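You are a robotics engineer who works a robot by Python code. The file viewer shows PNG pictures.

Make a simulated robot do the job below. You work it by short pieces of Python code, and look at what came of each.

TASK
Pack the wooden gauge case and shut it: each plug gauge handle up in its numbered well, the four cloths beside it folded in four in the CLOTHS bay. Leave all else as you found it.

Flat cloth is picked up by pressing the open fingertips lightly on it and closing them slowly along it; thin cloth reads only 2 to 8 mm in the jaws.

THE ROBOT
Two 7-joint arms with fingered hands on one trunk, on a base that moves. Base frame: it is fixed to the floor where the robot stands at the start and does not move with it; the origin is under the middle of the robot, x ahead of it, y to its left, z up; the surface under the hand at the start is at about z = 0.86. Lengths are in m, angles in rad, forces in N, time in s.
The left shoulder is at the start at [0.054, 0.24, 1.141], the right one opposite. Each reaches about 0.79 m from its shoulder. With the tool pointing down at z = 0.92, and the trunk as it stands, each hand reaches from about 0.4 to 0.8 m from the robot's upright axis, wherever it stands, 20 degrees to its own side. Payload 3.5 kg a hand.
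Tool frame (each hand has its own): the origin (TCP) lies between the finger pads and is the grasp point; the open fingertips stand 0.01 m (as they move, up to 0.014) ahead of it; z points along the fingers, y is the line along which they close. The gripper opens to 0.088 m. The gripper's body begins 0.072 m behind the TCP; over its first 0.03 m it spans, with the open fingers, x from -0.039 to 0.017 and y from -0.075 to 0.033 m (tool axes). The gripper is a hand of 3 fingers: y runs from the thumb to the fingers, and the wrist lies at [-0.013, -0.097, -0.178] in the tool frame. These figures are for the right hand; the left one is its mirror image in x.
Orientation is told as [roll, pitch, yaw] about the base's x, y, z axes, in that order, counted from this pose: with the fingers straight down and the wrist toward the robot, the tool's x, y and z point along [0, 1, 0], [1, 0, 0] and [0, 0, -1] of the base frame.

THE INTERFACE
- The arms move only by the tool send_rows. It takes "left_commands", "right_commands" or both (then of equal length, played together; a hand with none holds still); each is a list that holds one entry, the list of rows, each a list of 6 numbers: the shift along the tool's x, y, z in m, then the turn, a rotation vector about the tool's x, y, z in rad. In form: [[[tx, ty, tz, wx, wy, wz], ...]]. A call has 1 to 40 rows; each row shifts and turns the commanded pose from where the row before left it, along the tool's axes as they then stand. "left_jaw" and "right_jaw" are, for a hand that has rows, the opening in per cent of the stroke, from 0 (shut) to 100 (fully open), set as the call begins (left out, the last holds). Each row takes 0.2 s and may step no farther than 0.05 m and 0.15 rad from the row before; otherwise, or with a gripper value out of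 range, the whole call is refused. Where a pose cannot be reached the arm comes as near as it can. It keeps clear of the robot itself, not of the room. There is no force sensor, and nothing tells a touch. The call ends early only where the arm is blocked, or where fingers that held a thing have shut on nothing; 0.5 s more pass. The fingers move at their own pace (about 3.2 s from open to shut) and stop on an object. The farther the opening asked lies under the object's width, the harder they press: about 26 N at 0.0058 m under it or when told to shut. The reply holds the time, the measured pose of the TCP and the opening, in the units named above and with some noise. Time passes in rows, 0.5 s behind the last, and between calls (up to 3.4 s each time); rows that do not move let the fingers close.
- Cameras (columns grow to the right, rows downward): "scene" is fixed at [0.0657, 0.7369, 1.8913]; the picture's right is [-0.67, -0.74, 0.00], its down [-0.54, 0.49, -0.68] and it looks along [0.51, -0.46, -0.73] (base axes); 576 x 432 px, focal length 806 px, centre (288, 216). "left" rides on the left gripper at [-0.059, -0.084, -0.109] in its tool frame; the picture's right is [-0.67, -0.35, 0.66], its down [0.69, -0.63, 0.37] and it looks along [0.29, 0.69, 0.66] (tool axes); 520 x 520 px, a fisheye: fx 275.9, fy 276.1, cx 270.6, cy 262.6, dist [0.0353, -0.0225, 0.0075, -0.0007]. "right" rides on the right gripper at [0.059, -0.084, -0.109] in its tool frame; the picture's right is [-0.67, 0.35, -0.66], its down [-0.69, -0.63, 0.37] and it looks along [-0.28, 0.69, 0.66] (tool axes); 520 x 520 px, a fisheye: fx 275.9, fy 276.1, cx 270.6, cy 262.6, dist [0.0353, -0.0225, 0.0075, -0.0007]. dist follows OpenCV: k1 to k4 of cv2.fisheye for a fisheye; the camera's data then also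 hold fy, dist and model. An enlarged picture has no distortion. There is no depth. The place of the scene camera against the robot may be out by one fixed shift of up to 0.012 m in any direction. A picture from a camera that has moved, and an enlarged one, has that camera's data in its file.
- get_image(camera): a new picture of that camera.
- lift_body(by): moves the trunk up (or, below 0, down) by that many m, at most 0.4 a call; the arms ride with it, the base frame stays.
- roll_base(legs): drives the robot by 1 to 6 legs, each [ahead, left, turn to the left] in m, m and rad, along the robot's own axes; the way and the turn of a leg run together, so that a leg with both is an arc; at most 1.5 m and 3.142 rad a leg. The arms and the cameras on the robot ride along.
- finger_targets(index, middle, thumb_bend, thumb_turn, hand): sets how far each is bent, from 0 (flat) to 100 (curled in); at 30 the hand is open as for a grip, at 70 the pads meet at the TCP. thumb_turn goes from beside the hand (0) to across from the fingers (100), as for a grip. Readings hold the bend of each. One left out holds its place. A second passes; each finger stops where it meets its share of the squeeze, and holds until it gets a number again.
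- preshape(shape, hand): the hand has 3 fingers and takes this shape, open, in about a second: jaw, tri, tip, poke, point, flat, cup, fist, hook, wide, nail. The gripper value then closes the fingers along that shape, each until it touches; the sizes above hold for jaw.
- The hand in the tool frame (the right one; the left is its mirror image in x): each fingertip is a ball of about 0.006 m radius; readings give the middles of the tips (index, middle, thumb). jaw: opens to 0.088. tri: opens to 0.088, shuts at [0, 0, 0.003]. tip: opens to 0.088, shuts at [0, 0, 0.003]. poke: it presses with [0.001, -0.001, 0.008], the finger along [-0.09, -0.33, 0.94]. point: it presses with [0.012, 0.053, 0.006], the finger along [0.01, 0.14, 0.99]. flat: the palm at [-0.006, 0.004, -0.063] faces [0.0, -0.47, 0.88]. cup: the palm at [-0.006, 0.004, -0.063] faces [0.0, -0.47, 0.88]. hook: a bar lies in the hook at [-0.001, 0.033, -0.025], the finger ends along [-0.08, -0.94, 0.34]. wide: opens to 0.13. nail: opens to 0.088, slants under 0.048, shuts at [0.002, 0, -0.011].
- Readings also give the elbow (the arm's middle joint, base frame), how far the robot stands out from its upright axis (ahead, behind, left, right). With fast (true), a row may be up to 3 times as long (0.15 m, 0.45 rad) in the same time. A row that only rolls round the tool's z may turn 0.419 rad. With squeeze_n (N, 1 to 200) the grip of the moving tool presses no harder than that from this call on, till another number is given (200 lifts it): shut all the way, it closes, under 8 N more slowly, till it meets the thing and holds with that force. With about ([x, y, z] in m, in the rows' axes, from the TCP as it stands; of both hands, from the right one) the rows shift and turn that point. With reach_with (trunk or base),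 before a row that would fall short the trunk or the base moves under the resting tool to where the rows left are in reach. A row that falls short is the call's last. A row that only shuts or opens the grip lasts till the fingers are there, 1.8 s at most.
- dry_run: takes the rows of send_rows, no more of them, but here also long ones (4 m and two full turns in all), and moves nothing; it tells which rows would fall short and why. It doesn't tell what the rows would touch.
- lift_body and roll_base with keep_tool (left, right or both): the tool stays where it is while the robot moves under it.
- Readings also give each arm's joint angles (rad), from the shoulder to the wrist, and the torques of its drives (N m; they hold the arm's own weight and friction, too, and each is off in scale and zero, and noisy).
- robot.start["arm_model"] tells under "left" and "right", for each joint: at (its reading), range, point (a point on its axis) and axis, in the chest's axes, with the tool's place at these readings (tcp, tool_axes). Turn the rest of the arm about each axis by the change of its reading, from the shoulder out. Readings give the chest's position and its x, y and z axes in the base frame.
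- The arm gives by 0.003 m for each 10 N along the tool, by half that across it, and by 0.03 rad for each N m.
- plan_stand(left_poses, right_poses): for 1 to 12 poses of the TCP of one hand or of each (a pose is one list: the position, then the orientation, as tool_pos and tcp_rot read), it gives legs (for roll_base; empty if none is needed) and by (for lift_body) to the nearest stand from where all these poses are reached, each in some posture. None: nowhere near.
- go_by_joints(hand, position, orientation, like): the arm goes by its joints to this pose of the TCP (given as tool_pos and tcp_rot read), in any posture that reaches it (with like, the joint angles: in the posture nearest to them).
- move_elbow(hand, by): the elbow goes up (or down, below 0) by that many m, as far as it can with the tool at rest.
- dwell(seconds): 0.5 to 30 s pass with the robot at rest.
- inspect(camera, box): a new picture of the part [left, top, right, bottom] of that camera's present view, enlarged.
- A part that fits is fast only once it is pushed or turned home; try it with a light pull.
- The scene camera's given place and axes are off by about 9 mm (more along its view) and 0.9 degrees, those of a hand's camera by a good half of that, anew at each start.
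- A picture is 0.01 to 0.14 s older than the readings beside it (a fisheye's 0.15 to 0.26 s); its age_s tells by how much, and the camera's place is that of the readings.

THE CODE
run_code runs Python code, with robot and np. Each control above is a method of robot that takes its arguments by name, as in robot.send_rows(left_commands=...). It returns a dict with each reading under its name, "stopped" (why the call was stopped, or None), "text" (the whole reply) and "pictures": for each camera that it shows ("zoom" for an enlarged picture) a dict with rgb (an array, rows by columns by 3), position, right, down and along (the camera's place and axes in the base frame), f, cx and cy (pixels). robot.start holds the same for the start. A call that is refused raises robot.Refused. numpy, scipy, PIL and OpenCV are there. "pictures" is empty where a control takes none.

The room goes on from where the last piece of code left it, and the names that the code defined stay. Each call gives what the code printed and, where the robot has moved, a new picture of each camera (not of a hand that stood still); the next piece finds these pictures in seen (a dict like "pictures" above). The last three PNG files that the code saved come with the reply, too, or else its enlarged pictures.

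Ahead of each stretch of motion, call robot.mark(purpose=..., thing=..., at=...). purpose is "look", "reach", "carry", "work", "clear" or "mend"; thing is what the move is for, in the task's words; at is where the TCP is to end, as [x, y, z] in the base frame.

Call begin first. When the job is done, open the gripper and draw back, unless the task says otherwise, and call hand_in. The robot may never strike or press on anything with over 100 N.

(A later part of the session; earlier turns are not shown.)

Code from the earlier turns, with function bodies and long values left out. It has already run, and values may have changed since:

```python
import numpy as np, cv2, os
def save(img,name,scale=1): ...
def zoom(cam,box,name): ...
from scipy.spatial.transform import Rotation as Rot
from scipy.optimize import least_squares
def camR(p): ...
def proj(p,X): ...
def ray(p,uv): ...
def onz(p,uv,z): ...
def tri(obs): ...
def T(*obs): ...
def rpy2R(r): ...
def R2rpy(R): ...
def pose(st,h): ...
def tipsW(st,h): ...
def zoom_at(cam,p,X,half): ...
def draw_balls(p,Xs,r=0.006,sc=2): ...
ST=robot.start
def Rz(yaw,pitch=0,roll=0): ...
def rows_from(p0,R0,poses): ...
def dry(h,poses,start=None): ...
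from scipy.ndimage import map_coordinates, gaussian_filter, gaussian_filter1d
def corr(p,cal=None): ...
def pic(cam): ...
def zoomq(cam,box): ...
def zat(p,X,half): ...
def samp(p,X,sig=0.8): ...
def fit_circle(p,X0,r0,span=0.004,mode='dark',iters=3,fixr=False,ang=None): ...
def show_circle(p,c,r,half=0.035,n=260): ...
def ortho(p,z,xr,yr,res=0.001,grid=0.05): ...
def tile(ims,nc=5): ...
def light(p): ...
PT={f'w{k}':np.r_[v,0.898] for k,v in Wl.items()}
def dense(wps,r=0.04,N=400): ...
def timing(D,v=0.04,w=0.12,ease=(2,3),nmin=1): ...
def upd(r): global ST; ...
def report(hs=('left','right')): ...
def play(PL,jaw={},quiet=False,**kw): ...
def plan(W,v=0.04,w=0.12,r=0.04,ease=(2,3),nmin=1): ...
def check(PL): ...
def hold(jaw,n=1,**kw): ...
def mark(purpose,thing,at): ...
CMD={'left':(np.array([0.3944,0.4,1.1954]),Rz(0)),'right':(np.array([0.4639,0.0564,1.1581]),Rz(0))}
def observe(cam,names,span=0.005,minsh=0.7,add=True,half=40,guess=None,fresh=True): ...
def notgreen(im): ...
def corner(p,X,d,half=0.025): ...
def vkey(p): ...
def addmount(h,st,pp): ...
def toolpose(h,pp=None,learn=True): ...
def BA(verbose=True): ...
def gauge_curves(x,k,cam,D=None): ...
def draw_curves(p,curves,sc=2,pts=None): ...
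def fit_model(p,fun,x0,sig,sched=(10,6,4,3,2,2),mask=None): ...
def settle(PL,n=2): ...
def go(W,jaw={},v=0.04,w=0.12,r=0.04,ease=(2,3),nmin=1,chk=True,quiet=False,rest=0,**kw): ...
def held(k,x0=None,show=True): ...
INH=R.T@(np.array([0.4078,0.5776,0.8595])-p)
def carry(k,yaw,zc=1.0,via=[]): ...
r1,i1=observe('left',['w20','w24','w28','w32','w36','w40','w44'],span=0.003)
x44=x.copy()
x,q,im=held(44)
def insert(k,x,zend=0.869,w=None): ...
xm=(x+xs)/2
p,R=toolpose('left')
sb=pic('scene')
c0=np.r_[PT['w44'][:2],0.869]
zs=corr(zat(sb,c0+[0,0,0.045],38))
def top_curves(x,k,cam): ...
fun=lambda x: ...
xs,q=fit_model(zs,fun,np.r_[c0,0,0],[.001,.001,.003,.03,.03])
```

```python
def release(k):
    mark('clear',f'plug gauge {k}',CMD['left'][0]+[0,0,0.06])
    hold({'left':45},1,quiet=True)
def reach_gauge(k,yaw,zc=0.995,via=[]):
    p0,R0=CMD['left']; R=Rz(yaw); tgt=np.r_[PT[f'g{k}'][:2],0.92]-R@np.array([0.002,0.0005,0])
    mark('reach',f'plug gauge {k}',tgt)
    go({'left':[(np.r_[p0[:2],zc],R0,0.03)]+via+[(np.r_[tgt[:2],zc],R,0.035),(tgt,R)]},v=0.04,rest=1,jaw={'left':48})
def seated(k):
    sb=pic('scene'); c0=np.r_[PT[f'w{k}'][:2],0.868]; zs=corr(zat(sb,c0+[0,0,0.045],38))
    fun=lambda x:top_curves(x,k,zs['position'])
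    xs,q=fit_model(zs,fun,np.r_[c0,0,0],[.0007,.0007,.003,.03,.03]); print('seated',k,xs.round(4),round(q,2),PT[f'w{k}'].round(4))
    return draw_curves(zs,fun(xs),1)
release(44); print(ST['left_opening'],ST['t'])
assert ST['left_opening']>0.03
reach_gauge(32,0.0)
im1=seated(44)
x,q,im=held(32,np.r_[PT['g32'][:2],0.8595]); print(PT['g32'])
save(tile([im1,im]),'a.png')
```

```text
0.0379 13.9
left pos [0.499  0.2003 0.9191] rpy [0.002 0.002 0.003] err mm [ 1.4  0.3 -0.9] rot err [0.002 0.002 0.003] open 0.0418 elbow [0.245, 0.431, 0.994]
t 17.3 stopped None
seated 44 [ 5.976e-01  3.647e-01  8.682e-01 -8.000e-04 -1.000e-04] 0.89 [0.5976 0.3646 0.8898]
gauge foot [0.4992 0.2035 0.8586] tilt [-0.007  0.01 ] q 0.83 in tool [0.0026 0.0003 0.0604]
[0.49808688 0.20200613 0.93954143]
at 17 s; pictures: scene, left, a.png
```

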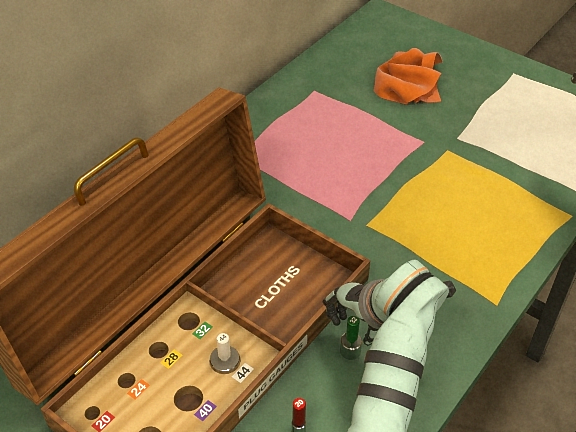

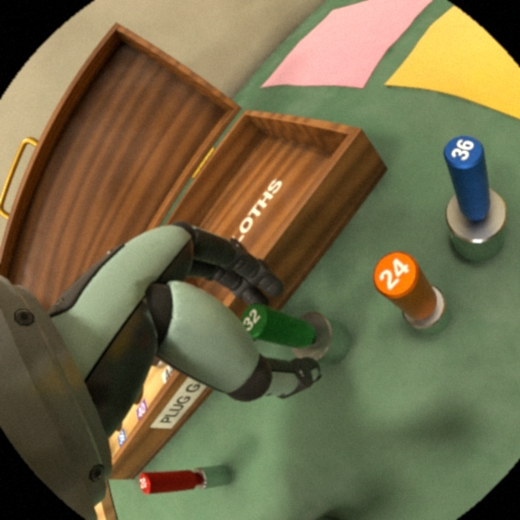

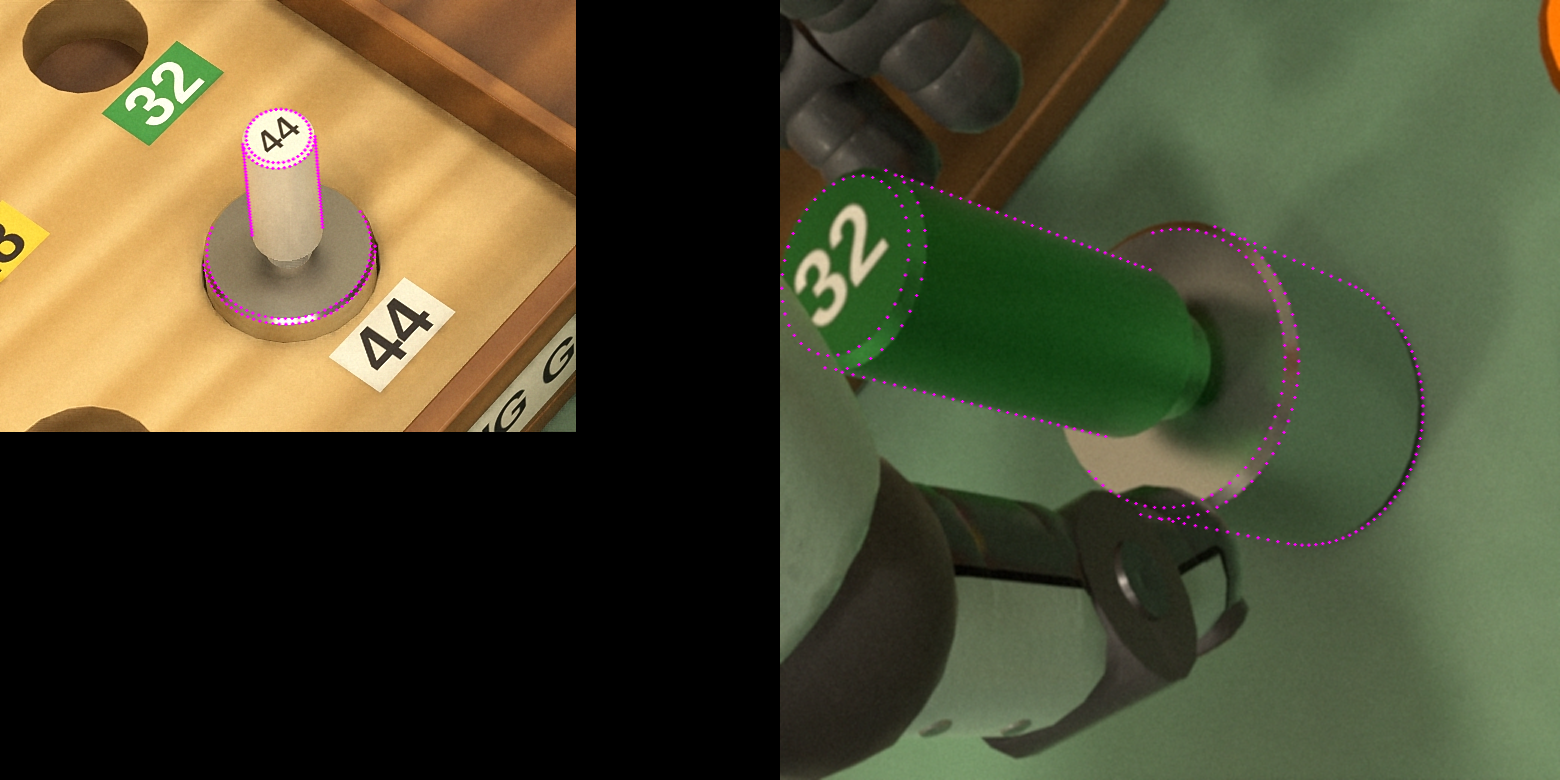

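```python
def sync(h):
    CMD[h]=toolpose(h)
def grip(k,x,sq=12):
    global INH
    sync('left'); R=CMD['left'][1]
    c=x[:3]+Rot.from_rotvec([x[3],x[4],0]).apply([0,0,0.06]); tgt=np.r_[c[:2],0.9195]-R@np.array([0.002,0.0005,0])
    mark('reach',f'plug gauge {k}',tgt)
    if np.linalg.norm(tgt-CMD['left'][0])<0.0015: tgt=CMD['left'][0]
    play({'left':[(tgt,R)]*6},jaw={'left':0},squeeze_n=sq,quiet=True)
    print('open',ST['left_opening'],ST['left_fingertips'])
    assert 0.008<ST['left_opening']<0.02
    INH=np.array([0.002,0,tgt[2]-0.8595])
def hover_check(k):
    sync('left')
    x,q,im=held(k)
    sb=pic('scene'); zs=corr(zat(sb,x[:3]+[0,0,0.035],38))
    fun=lambda x:gauge_curves(x,k,zs['position'])
    xs,qs=fit_model(zs,fun,x,[.002,.002,.0005,.03,.03]); print('scene',xs.round(4),round(qs,2),'well',PT[f'w{k}'].round(4))
    # well rim as the hand camera sees it now
    b=pic('left'); zc=corr(zat(b,PT[f'w{k}'],50)); v=zc['position']-PT[f'w{k}']; a0=np.arctan2(v[1],v[0])
    c,r,rms,sh=fit_circle(zc,PT[f'w{k}'],k/2000+0.0007,0.002,mode='dark',fixr=True,ang=(a0-1.4,a0+1.4)); print('rim now',c.round(4),round(sh,2))
    save(tile([im,draw_curves(zs,fun(xs),1.5),show_circle(zc,c,r,n=300)],2),'a.png')
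    return x,q,xs,qs,c,sh
grip(32,x)
carry(32,0.2,zc=1.015)
hc=hover_check(32)
```

```text
open 0.0096 [[-0.0046, 0.0089, 0.0035], [0.0086, 0.0109, 0.0036], [-0.0002, -0.0139, 0.0032]]
left pos [0.6896 0.357  0.959 ] rpy [ 0.002 -0.002  0.196] err mm [-0.4 -1.2  0.5] rot err [ 0.002 -0.002 -0.004] open 0.0101 elbow [0.315, 0.393, 1.06]
t 24.0 stopped None
gauge foot [0.688  0.3577 0.8997] tilt [-0.034 -0.002] q 0.82 in tool [ 0.0008 -0.0015  0.0593]
scene [ 0.6887  0.3576  0.8998 -0.0358 -0.0068] 0.86 well [0.6896 0.3602 0.8898]
rim now [0.6891 0.3597 0.8898] 1.0
at 24 s; pictures: scene, left, a.png
```

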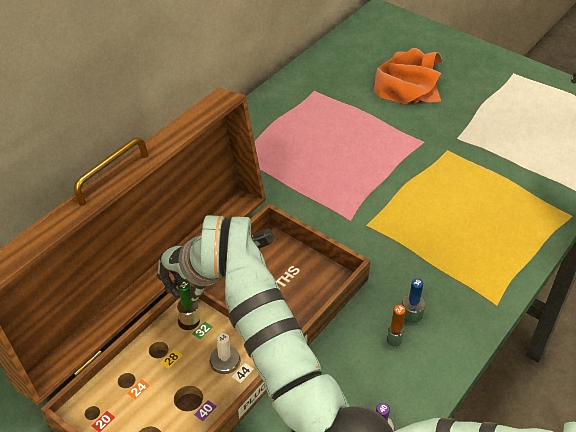

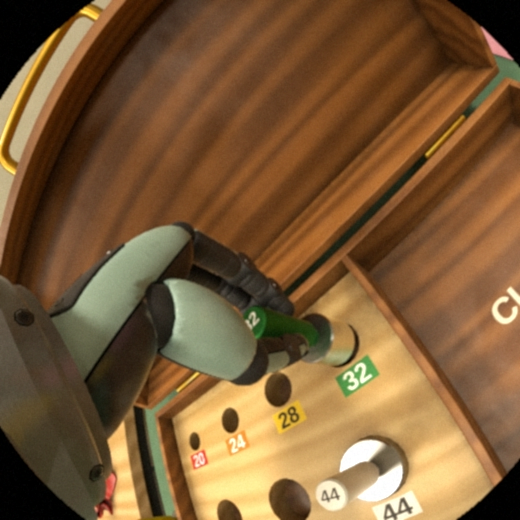

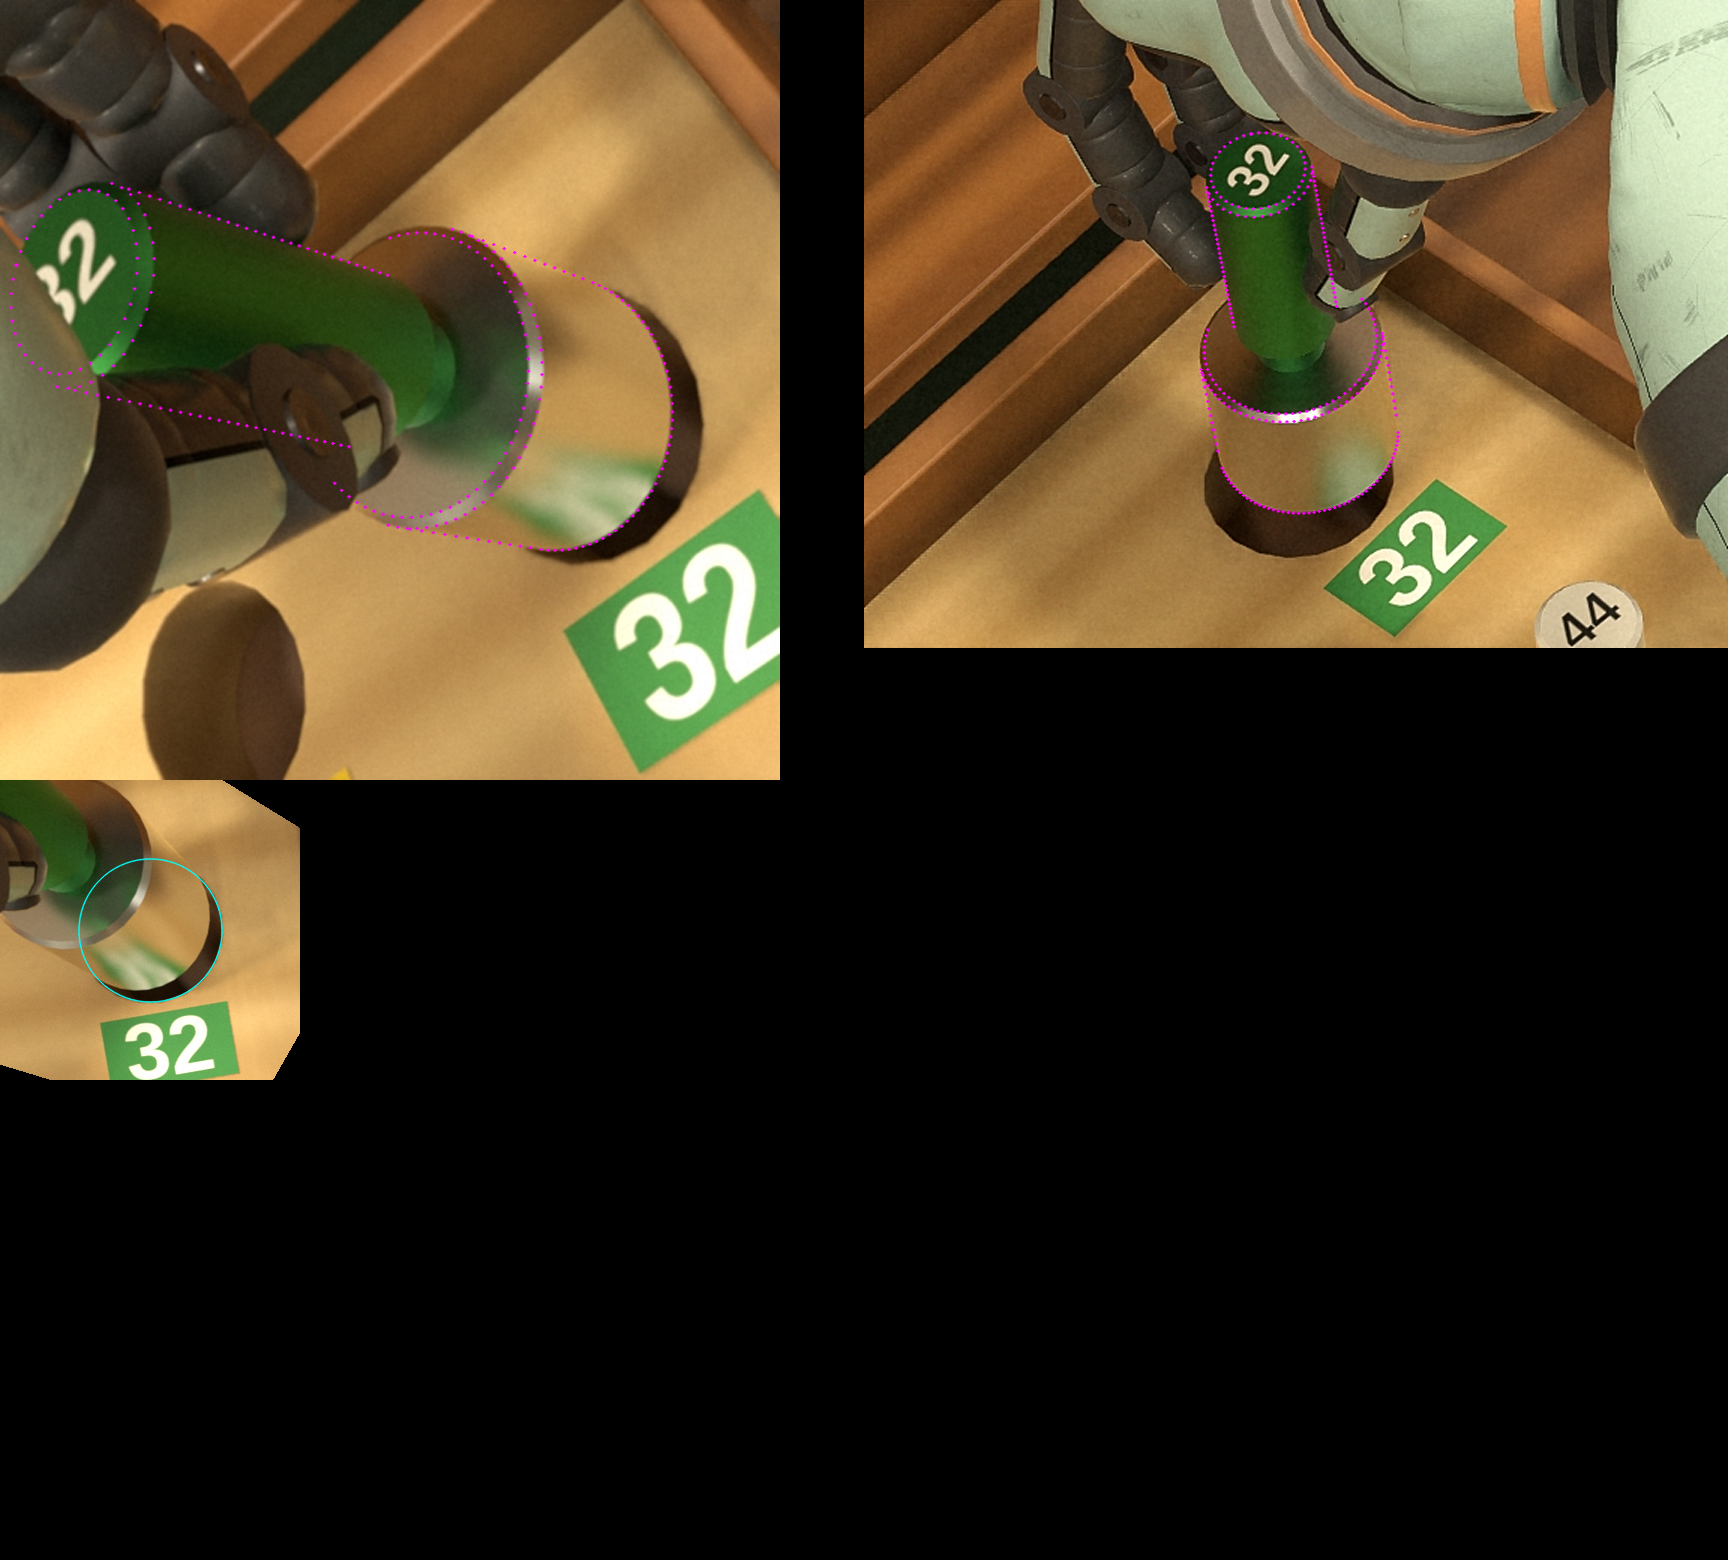

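```python
def fuse(k,hc):
    x,q,xs,qs,c,sh=hc; w=PT[f'w{k}']; xh=x.copy()
    if sh>0.6: xh[:2]+=w[:2]-c[:2]
    return (xh+xs)/2 if qs>0.7 and np.linalg.norm(xh[:2]-xs[:2])<0.0015 else xh
def check_in(k):
    b=pic('left'); p,R=toolpose('left'); c0=np.r_[PT[f'w{k}'][:2],0.8685]
    zc=corr(zat(b,c0+[0,0,0.045],62)); fun=lambda x:top_curves(x,k,zc['position'])
    x,q=fit_model(zc,fun,np.r_[c0,0,0],[.001,.001,.003,.03,.03]); print('in well',x.round(4),round(q,2))
    return (abs(x[2]-0.8685)<0.0035 and q>0.55),draw_curves(zc,fun(x),1)
def put_and_next(k,hc,nk,yaw,**kw):
    insert(k,fuse(k,hc),0.8685)
    ok,im0=check_in(k); save(im0,'b.png')
    assert ok
    release(k); assert ST['left_opening']>0.03
    if nk is None: return
    reach_gauge(nk,yaw,**kw)
    im1=seated(k)
    x,q,im=held(nk,np.r_[PT[f'g{nk}'][:2],0.8595]); print(PT[f'g{nk}'].round(4))
    save(tile([im0,im1,cv2.resize(im,(520,520))]),'b.png')
    return x
x=put_and_next(32,hc,24,-0.1)
```

```text
left pos [0.6906 0.3575 0.9274] rpy [ 0.035 -0.005  0.196] err mm [-0.2  0.2 -0.3] rot err [-0.002 -0.001  0.001] open 0.0094 elbow [0.312, 0.39, 1.047]
t 25.7 stopped None
in well [ 0.6887  0.3605  0.868   0.0059 -0.0019] 0.8
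left pos [0.467  0.1346 0.9205] rpy [-0.003  0.002 -0.096] err mm [ 1.4 -0.8  0.5] rot err [-0.003  0.002  0.004] open 0.0413 elbow [0.267, 0.4, 0.984]
t 31.2 stopped None
seated 32 [ 6.896e-01  3.594e-01  8.670e-01 -9.000e-04  8.000e-04] 0.91 [0.6896 0.3602 0.8898]
gauge foot [0.4677 0.1392 0.8578] tilt [-0.007  0.013] q 0.89 in tool [0.0045 0.0004 0.0627]
[0.4663 0.1373 0.9395]
at 31 s; pictures: scene, left, b.png
```

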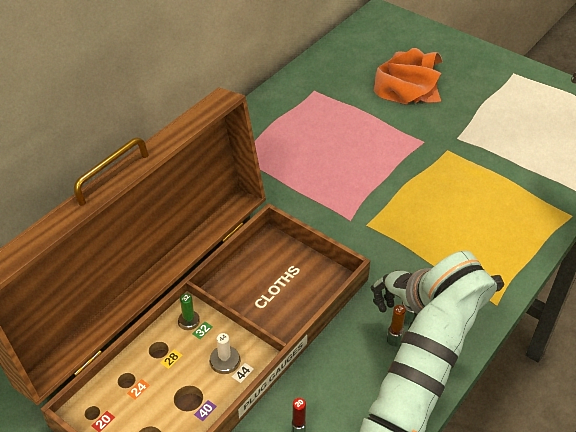

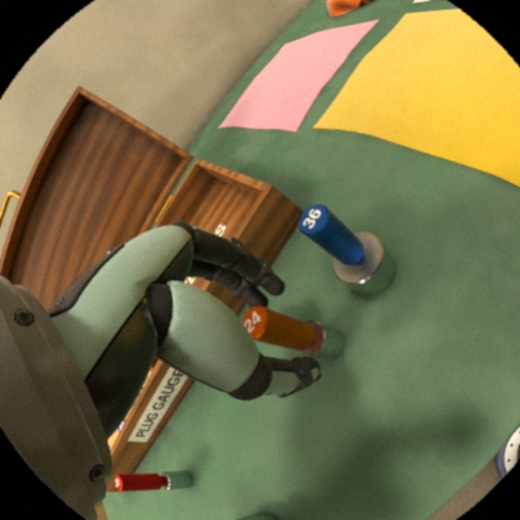

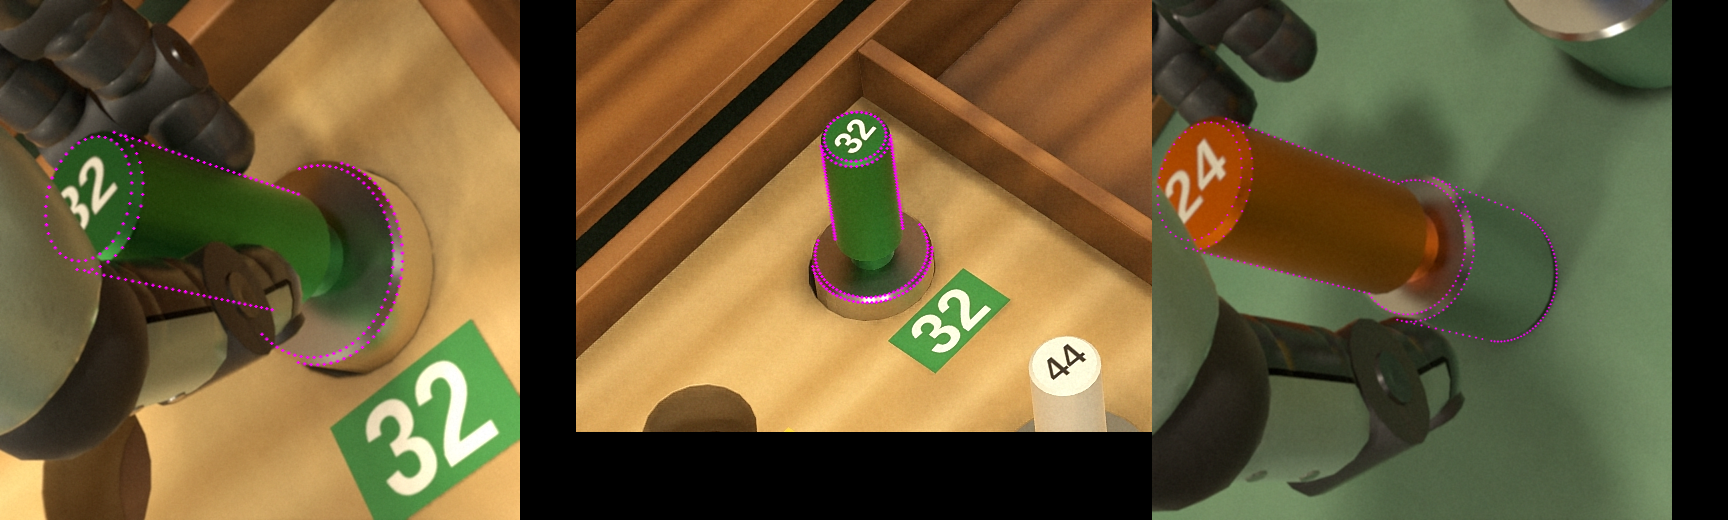

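```python
def hover_check(k):
    sync('left')
    x,q,im=held(k)
    sb=pic('scene'); zs=corr(zat(sb,x[:3]+[0,0,0.035],38))
    fun=lambda x:gauge_curves(x,k,zs['position'])
    xs,qs=fit_model(zs,fun,x,[.002,.002,.0005,.03,.03]); print('scene',xs.round(4),round(qs,2),'well',PT[f'w{k}'].round(4))
    b=pic('left'); zc=corr(zat(b,PT[f'w{k}'],50)); v=zc['position']-PT[f'w{k}']; a0=np.arctan2(v[1],v[0])
    c,r,rms,sh=fit_circle(zc,PT[f'w{k}'],k/2000+0.0007,0.002,mode='dark',fixr=True,ang=(a0-1.4,a0+1.4)); print('rim now',c.round(4),round(sh,2))
    save(tile([cv2.resize(im,(520,520)),draw_curves(zs,fun(xs),1),show_circle(zc,c,r,n=300)],3),'a.png')
    return x,q,xs,qs,c,sh
def blend(k,x): return np.r_[(x[:2]+PT[f'g{k}'][:2])/2,0.8595,0,0]
grip(24,blend(24,x))
carry(24,0.35,zc=1.03)
hc=hover_check(24)
```

```text
open 0.0118 [[-0.0047, 0.0088, 0.0033], [0.0087, 0.0107, 0.0033], [-0.0001, -0.0131, 0.0016]]
left pos [0.6679 0.4872 0.9591] rpy [0.    0.    0.347] err mm [ 0.3 -1.1  0.1] rot err [ 0.     0.    -0.003] open 0.0096 elbow [0.294, 0.424, 1.065]
t 37.9 stopped None
gauge foot [0.6677 0.4865 0.8994] tilt [-0.039 -0.028] q 0.83 in tool [-0.0006 -0.0004  0.0598]
scene [ 0.6684  0.4857  0.8994 -0.0444 -0.0319] 0.83 well [0.6669 0.4902 0.8898]
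rim now [0.6664 0.4886 0.8898] 0.98
at 38 s; pictures: scene, left, a.png
```

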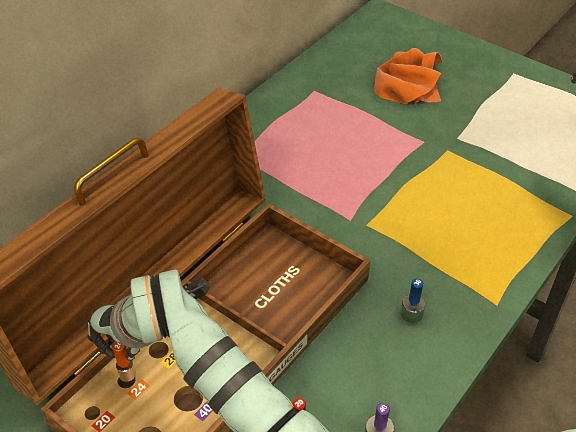

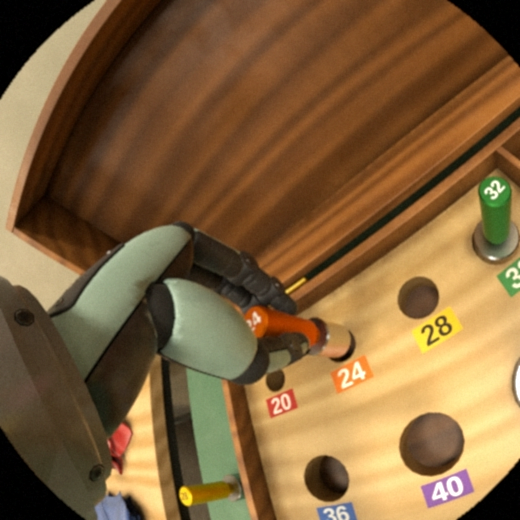

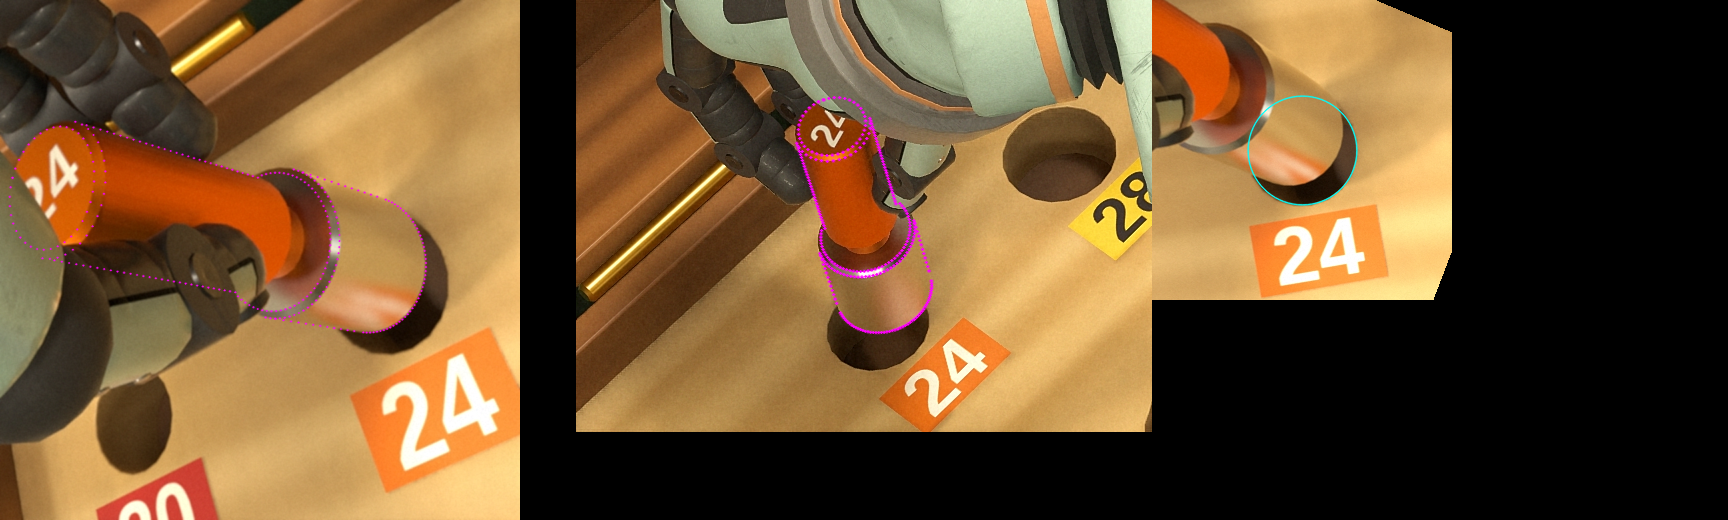

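```python
r1,i1=observe('left',['w20','w28','w36','w40'],span=0.003,add=False)
r2,i2=observe('scene',['w20','w28','w40'],span=0.003,add=False)
save(tile(i1+i2,7),'a.png')
print(toolpose('left')[0],ST['chest position'],ST['chest axes'],ST['robot x, y, heading'])
```

```text
left w20 [0.655  0.5535 0.8898] d [-0.6 -1.7] dia 0.0214 0.00011 0.76
left w28 [0.6775 0.4239 0.8898] d [-0.8 -1.3] dia 0.0294 7e-05 1.0
left w36 [0.5701 0.5187 0.8898] d [-0.4 -1.4] dia 0.0374 9e-05 1.0
left w40 [0.5835 0.4411 0.8898] d [-0.6 -1.2] dia 0.0413 8e-05 1.0
scene w20 [0.6557 0.5552 0.8898] d [0.1 0. ] dia 0.0216 6e-05 1.0
scene w28 [0.6782 0.4252 0.8898] d [-0.  0.] dia 0.0295 7e-05 1.0
scene w40 [0.5841 0.4423 0.8898] d [ 0. -0.] dia 0.0414 0.00011 0.81
[0.66787197 0.48715754 0.95919529] [0.017, 0.0004, 1.1459] [[0.9893, 0.0, -0.1456], [0.0, 1.0, -0.0004], [0.1456, 0.0003, 0.9893]] [-0.0013, 0.0015, 0.001]
at 38 s; pictures: a.png
```

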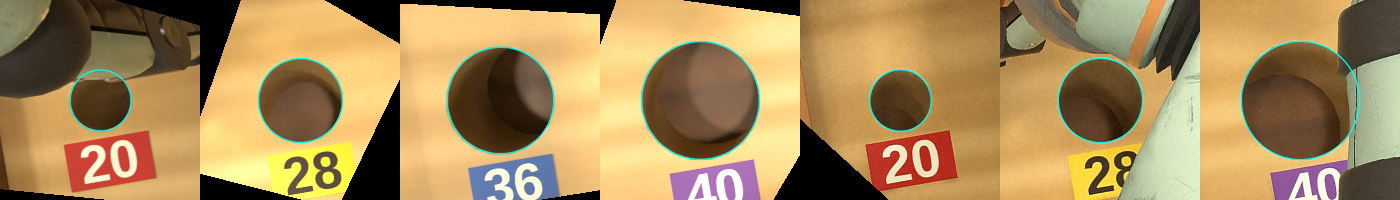

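```python
def edges(p,im,cs,s):
    U=[proj(p,c) for c in cs]; Tn=[np.gradient(u,axis=0) for u in U]
    U=np.vstack(U); Tn=np.vstack(Tn); Tn/=np.linalg.norm(Tn,axis=1)[:,None]; N=np.c_[-Tn[:,1],Tn[:,0]]
    t=np.arange(-s-2,s+2.01,0.25); v=0
    for o in (-2,0,2):
        Q=U[:,None]+t[None,:,None]*N[:,None]+o*Tn[:,None]-0.5
        v=v+np.stack([map_coordinates(im[...,c],[Q[...,1],Q[...,0]],order=1,mode='nearest') for c in range(3)],-1)/3
    g=np.linalg.norm(np.gradient(v,0.25,axis=1),axis=-1); g2=g*np.exp(-0.5*(t/s)**2); i=g2.argmax(1); m=g[np.arange(len(g)),i]
    H,W=im.shape[:2]; ok=(m>1.5)&(i>1)&(i<len(t)-2)&(U[:,0]>3)&(U[:,0]<W-3)&(U[:,1]>3)&(U[:,1]<H-3)
    return U+t[i][:,None]*N,N,ok
def fit_joint(ps,k,x0,sig,sched=(8,5,3,2,2)):
    ims=[cv2.GaussianBlur(np.sqrt(p['rgb'].astype(np.float32))*16,(0,0),1.0) for p in ps]; x=np.array(x0,float); x0=x.copy(); sig=np.array(sig)
    for s in sched:
        E=[edges(p,im,gauge_curves(x,k,p['position']),s) for p,im in zip(ps,ims)]
        def parts(x): return [(((proj(p,np.vstack(gauge_curves(x,k,p['position'])))-e)*N).sum(1))[ok] for p,(e,N,ok) in zip(ps,E)]
        x=least_squares(lambda x:np.r_[np.concatenate(parts(x))/max(0.7,s/4),(x-x0)/sig],x,x_scale=sig,loss='cauchy').x
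    return x,[round(float((np.abs(e)<1).sum()/len(o[2])),2) for e,o in zip(parts(x),E)]
def hover_check(k,scene=True):
    sync('left'); p,R=CMD['left']; w=PT[f'w{k}']
    b=pic('left'); zw=corr(zat(b,w,50)); v=zw['position']-w; a0=np.arctan2(v[1],v[0])
    c,r,rms,sh=fit_circle(zw,w,k/2000+0.0007,0.0025,mode='dark',fixr=True,ang=(a0-1.4,a0+1.4)); print('rim shift',((c-w)*1000).round(1),round(sh,2))
    sft=(w-c) if sh>0.6 else np.zeros(3)
    x,q,_=held(k); zc=corr(zat(b,x[:3]+[0,0,0.036],62)); zc['position']=zc['position']+sft; x[:3]+=sft
    ps=[zc]
    if scene: ps.append(corr(zat(pic('scene'),x[:3]+[0,0,0.035],38)))
    best=None
    for dz in (-0.002,0,0.002):
        v=(zc['position']-x[:3]); v/=v[2]
        xj,qs=fit_joint(ps,k,x+np.r_[v*dz,0,0],[.003,.003,.003,.04,.04])
        if best is None or sum(qs)>sum(best[1]): best=(xj,qs)
    xj,qs=best; print('joint',xj.round(4),qs,'off well mm',((xj[:2]-w[:2])*1000).round(1))
    save(tile([draw_curves(p_,gauge_curves(xj,k,p_['position']),1.4) for p_ in ps],3),'a.png')
    return xj,qs
hc=hover_check(24)
```

```text
rim shift [-0.6 -1.6  0. ] 0.98
gauge foot [0.6676 0.4863 0.9   ] tilt [-0.036 -0.031] q 0.85 in tool [-0.0008 -0.0006  0.0592]
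joint [ 0.668   0.4876  0.9008 -0.0313 -0.0343] [0.76, 0.45] off well mm [ 1.1 -2.7]
at 38 s; pictures: a.png
```

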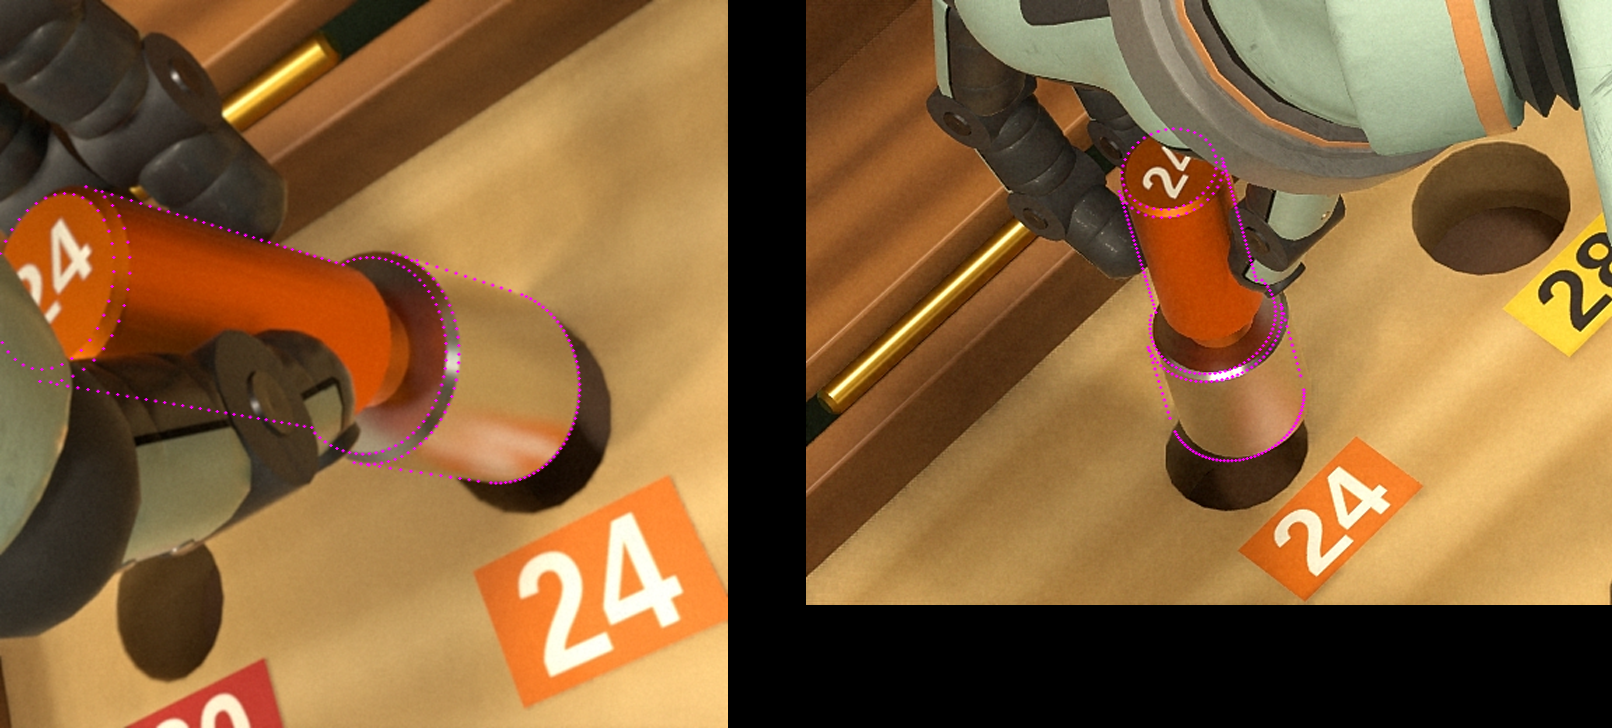

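```python
def fuse(k,hc): return hc[0]
xj=hc[0].copy(); xj[:3]+=[-0.0002,-0.0004,0.0]
x=put_and_next(24,(xj,),36,-0.15)
```

```text
left pos [0.6692 0.489  0.9272] rpy [0.033 0.021 0.349] err mm [0.2 0.6 0.4] rot err [-0.008 -0.003  0.002] open 0.0096 elbow [0.297, 0.417, 1.058]
t 39.6 stopped None
in well [ 0.667   0.49    0.8667 -0.0163  0.0097] 0.78
left pos [0.4818 0.0791 0.9215] rpy [ 0.    -0.004 -0.145] err mm [0.6 0.9 1.5] rot err [-0.001 -0.004  0.005] open 0.041 elbow [0.292, 0.346, 0.973]
t 45.6 stopped None
seated 24 [6.680e-01 4.891e-01 8.665e-01 7.000e-04 2.500e-03] 0.93 [0.6669 0.4902 0.8898]
gauge foot [0.4825 0.0826 0.8591] tilt [-0.006  0.01 ] q 0.87 in tool [0.0029 0.     0.0624]
[0.482  0.0801 0.9395]
at 46 s; pictures: scene, left, b.png
```

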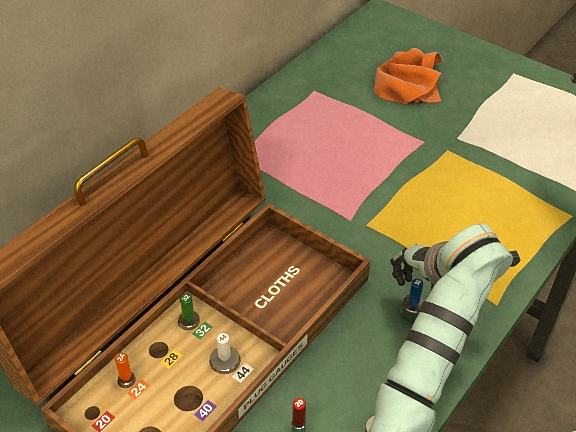

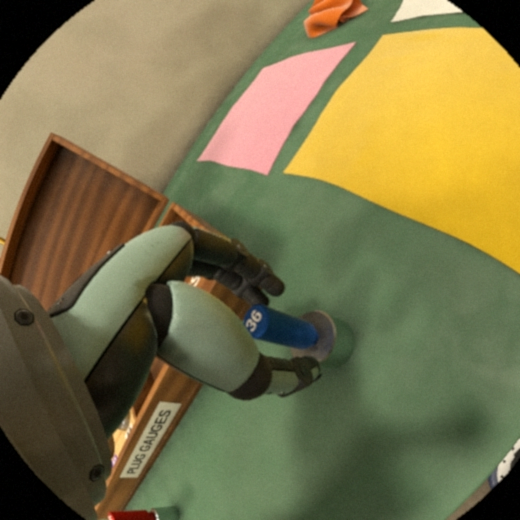

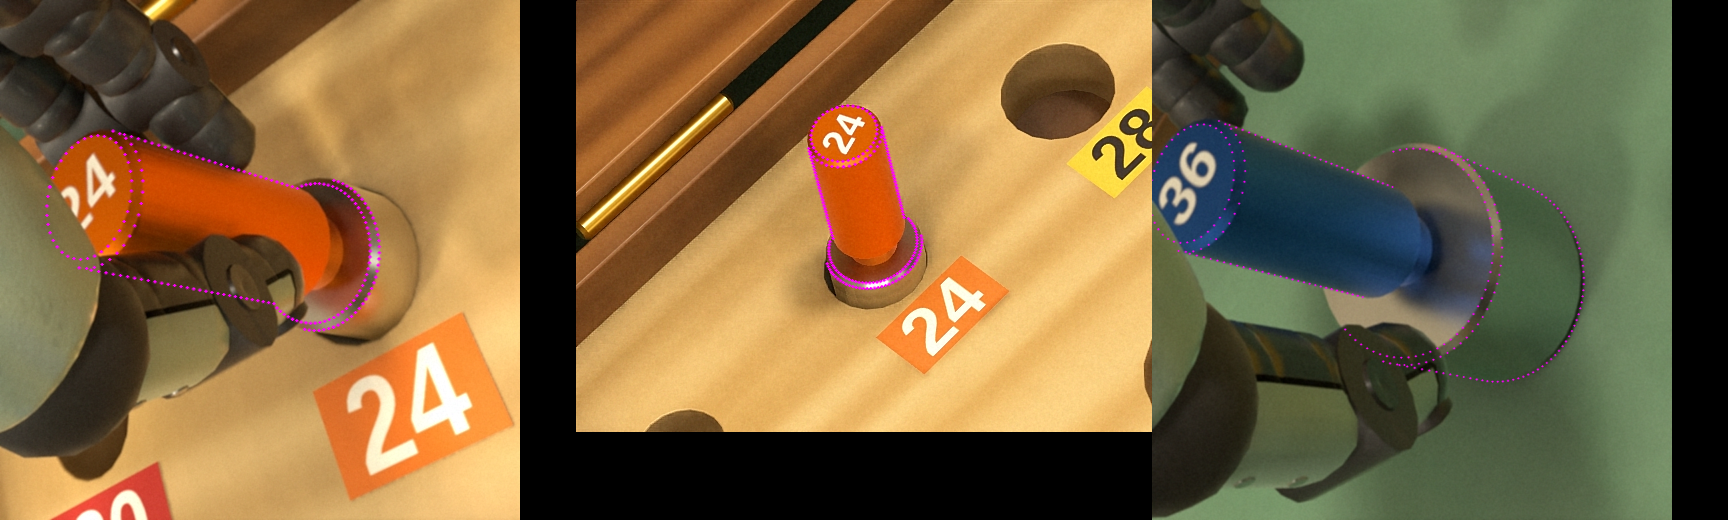

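```python
grip(36,blend(36,x)); INH[0]=0.0008
carry(36,0.4,zc=1.02)
hc=hover_check(36,scene=False)
```

```text
open 0.0115 [[-0.0049, 0.0087, 0.003], [0.0082, 0.0105, 0.0029], [0.0, -0.0144, 0.0022]]
left pos [0.5721 0.5182 0.9569] rpy [-0.002  0.003  0.398] err mm [ 1.3 -1.2 -2.1] rot err [-0.003  0.002 -0.002] open 0.0094 elbow [0.218, 0.465, 1.011]
t 52.6 stopped None
rim shift [-0.7 -1.1  0. ] 1.0
gauge foot [0.5685 0.5178 0.8975] tilt [-0.026  0.048] q 0.51 in tool [ 0.0013 -0.0033  0.0592]
joint [ 0.5691  0.5186  0.8978 -0.0434  0.0259] [0.83] off well mm [-1.4 -1.5]
at 53 s; pictures: scene, left, a.png
```

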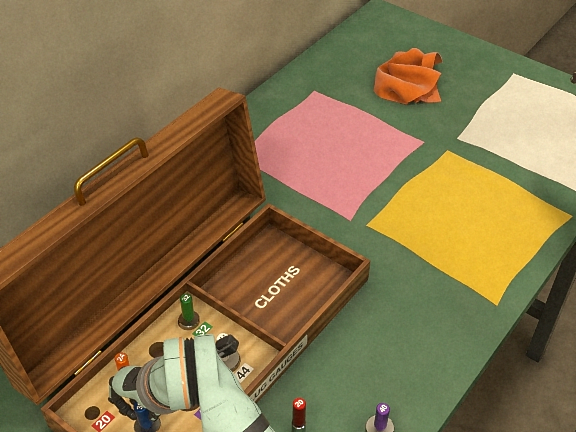

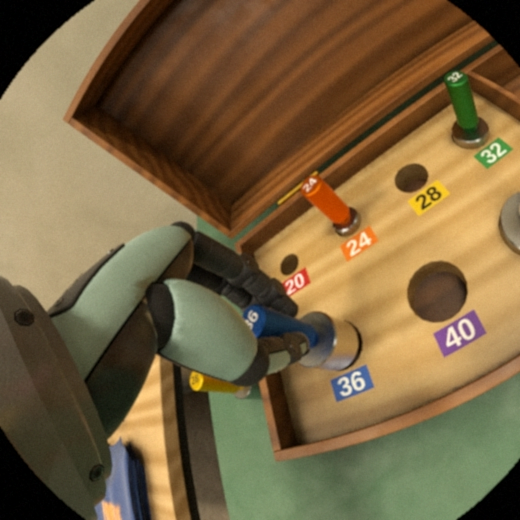

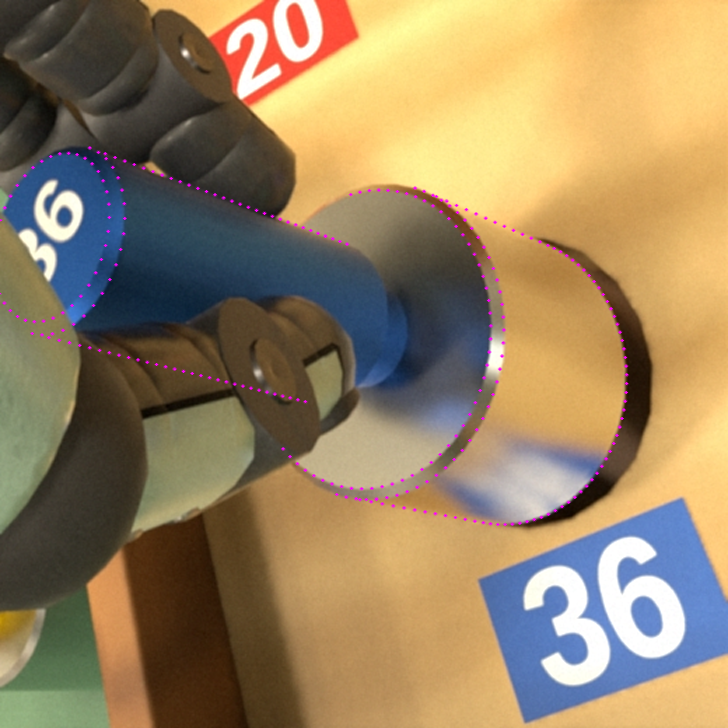

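```python
x=put_and_next(36,hc,28,0.5,zc=0.99)
```

```text
left pos [0.5723 0.5171 0.9284] rpy [ 0.026 -0.033  0.396] err mm [0.3 0.1 1. ] rot err [-0.004  0.003 -0.001] open 0.0089 elbow [0.207, 0.462, 0.996]
t 54.3 stopped None
in well [ 0.5702  0.5203  0.8693  0.0172 -0.0151] 0.81
left pos [0.5572 0.6224 0.9206] rpy [0.    0.002 0.496] err mm [0.4 0.  0.6] rot err [-0.001  0.002 -0.004] open 0.0413 elbow [0.208, 0.478, 1.024]
t 57.7 stopped None
seated 36 [ 0.5709  0.5205  0.8701  0.0039 -0.016 ] 0.21 [0.5705 0.5201 0.8898]
gauge foot [0.5566 0.6244 0.8561] tilt [-0.035  0.014] q 0.69 in tool [0.0023 0.0008 0.0646]
[0.5563 0.6244 0.9395]
at 58 s; pictures: scene, left, b.png
```

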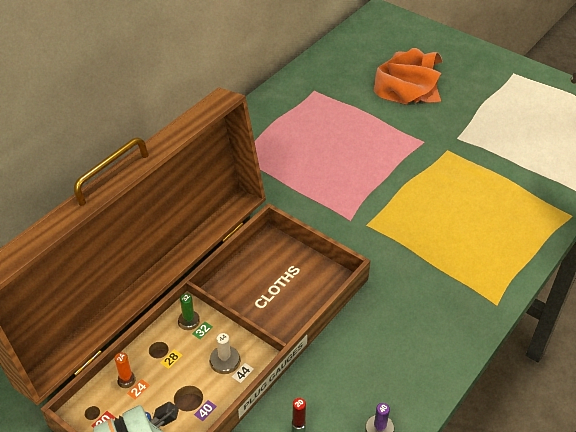

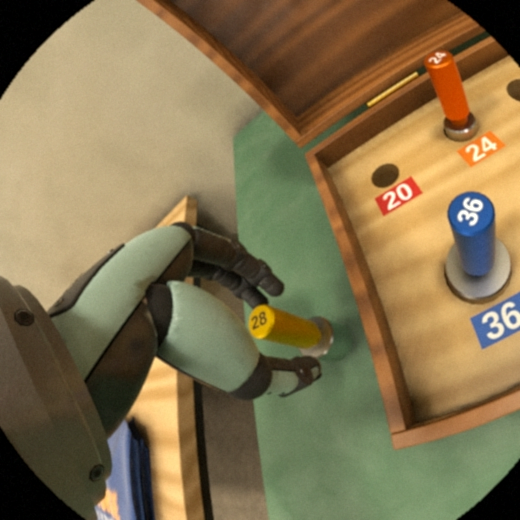

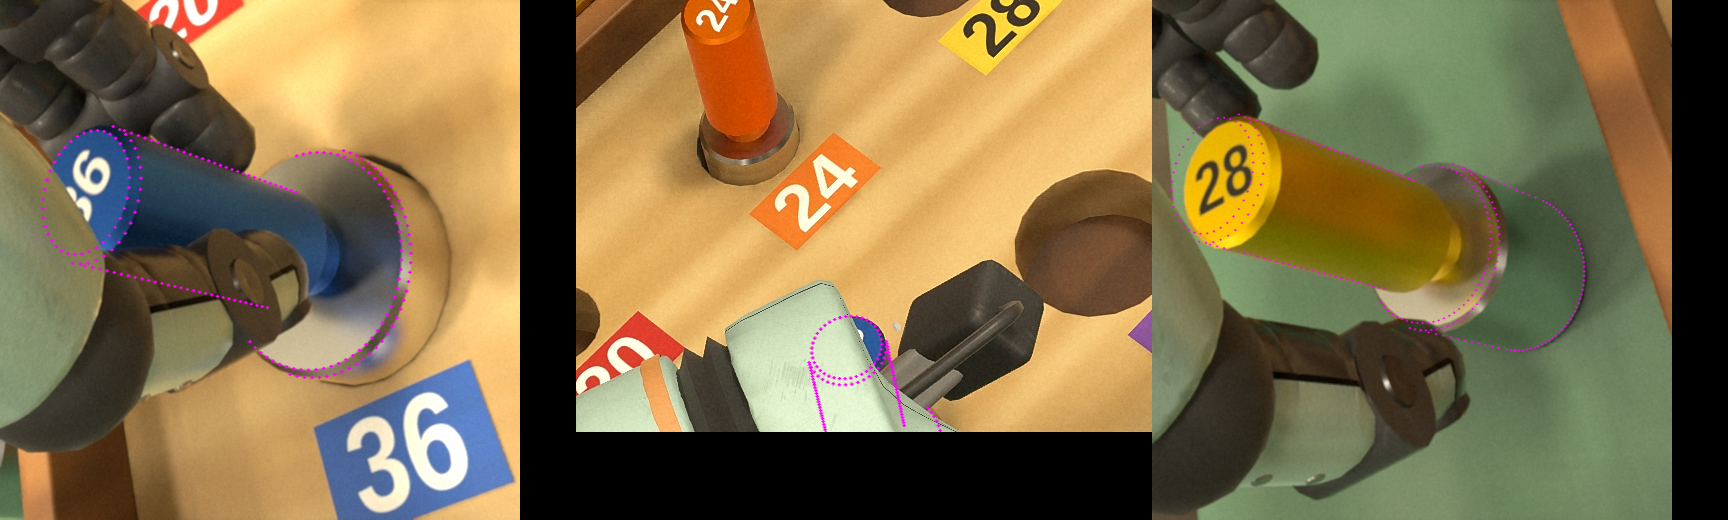

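```python
grip(28,blend(28,x)); INH[0]=0.0008
carry(28,0.3,zc=1.03)
hc=hover_check(28)
```

```text
open 0.0125 [[-0.0056, 0.0097, 0.0033], [0.0088, 0.0126, 0.0031], [-0.0012, -0.0121, 0.0019]]
left pos [0.6795 0.4248 0.9603] rpy [0.002 0.004 0.3  ] err mm [1.  0.4 0.2] rot err [ 0.001  0.004 -0.   ] open 0.0106 elbow [0.309, 0.396, 1.048]
t 63.9 stopped None
rim shift [-0.   0.1  0. ] 1.0
gauge foot [0.6784 0.428  0.8984] tilt [0.031 0.011] q 0.61 in tool [ 0.0033 -0.      0.0618]
joint [0.6781 0.4272 0.8995 0.009  0.011 ] [0.51, 0.51] off well mm [-0.2  2. ]
at 64 s; pictures: scene, left, a.png
```

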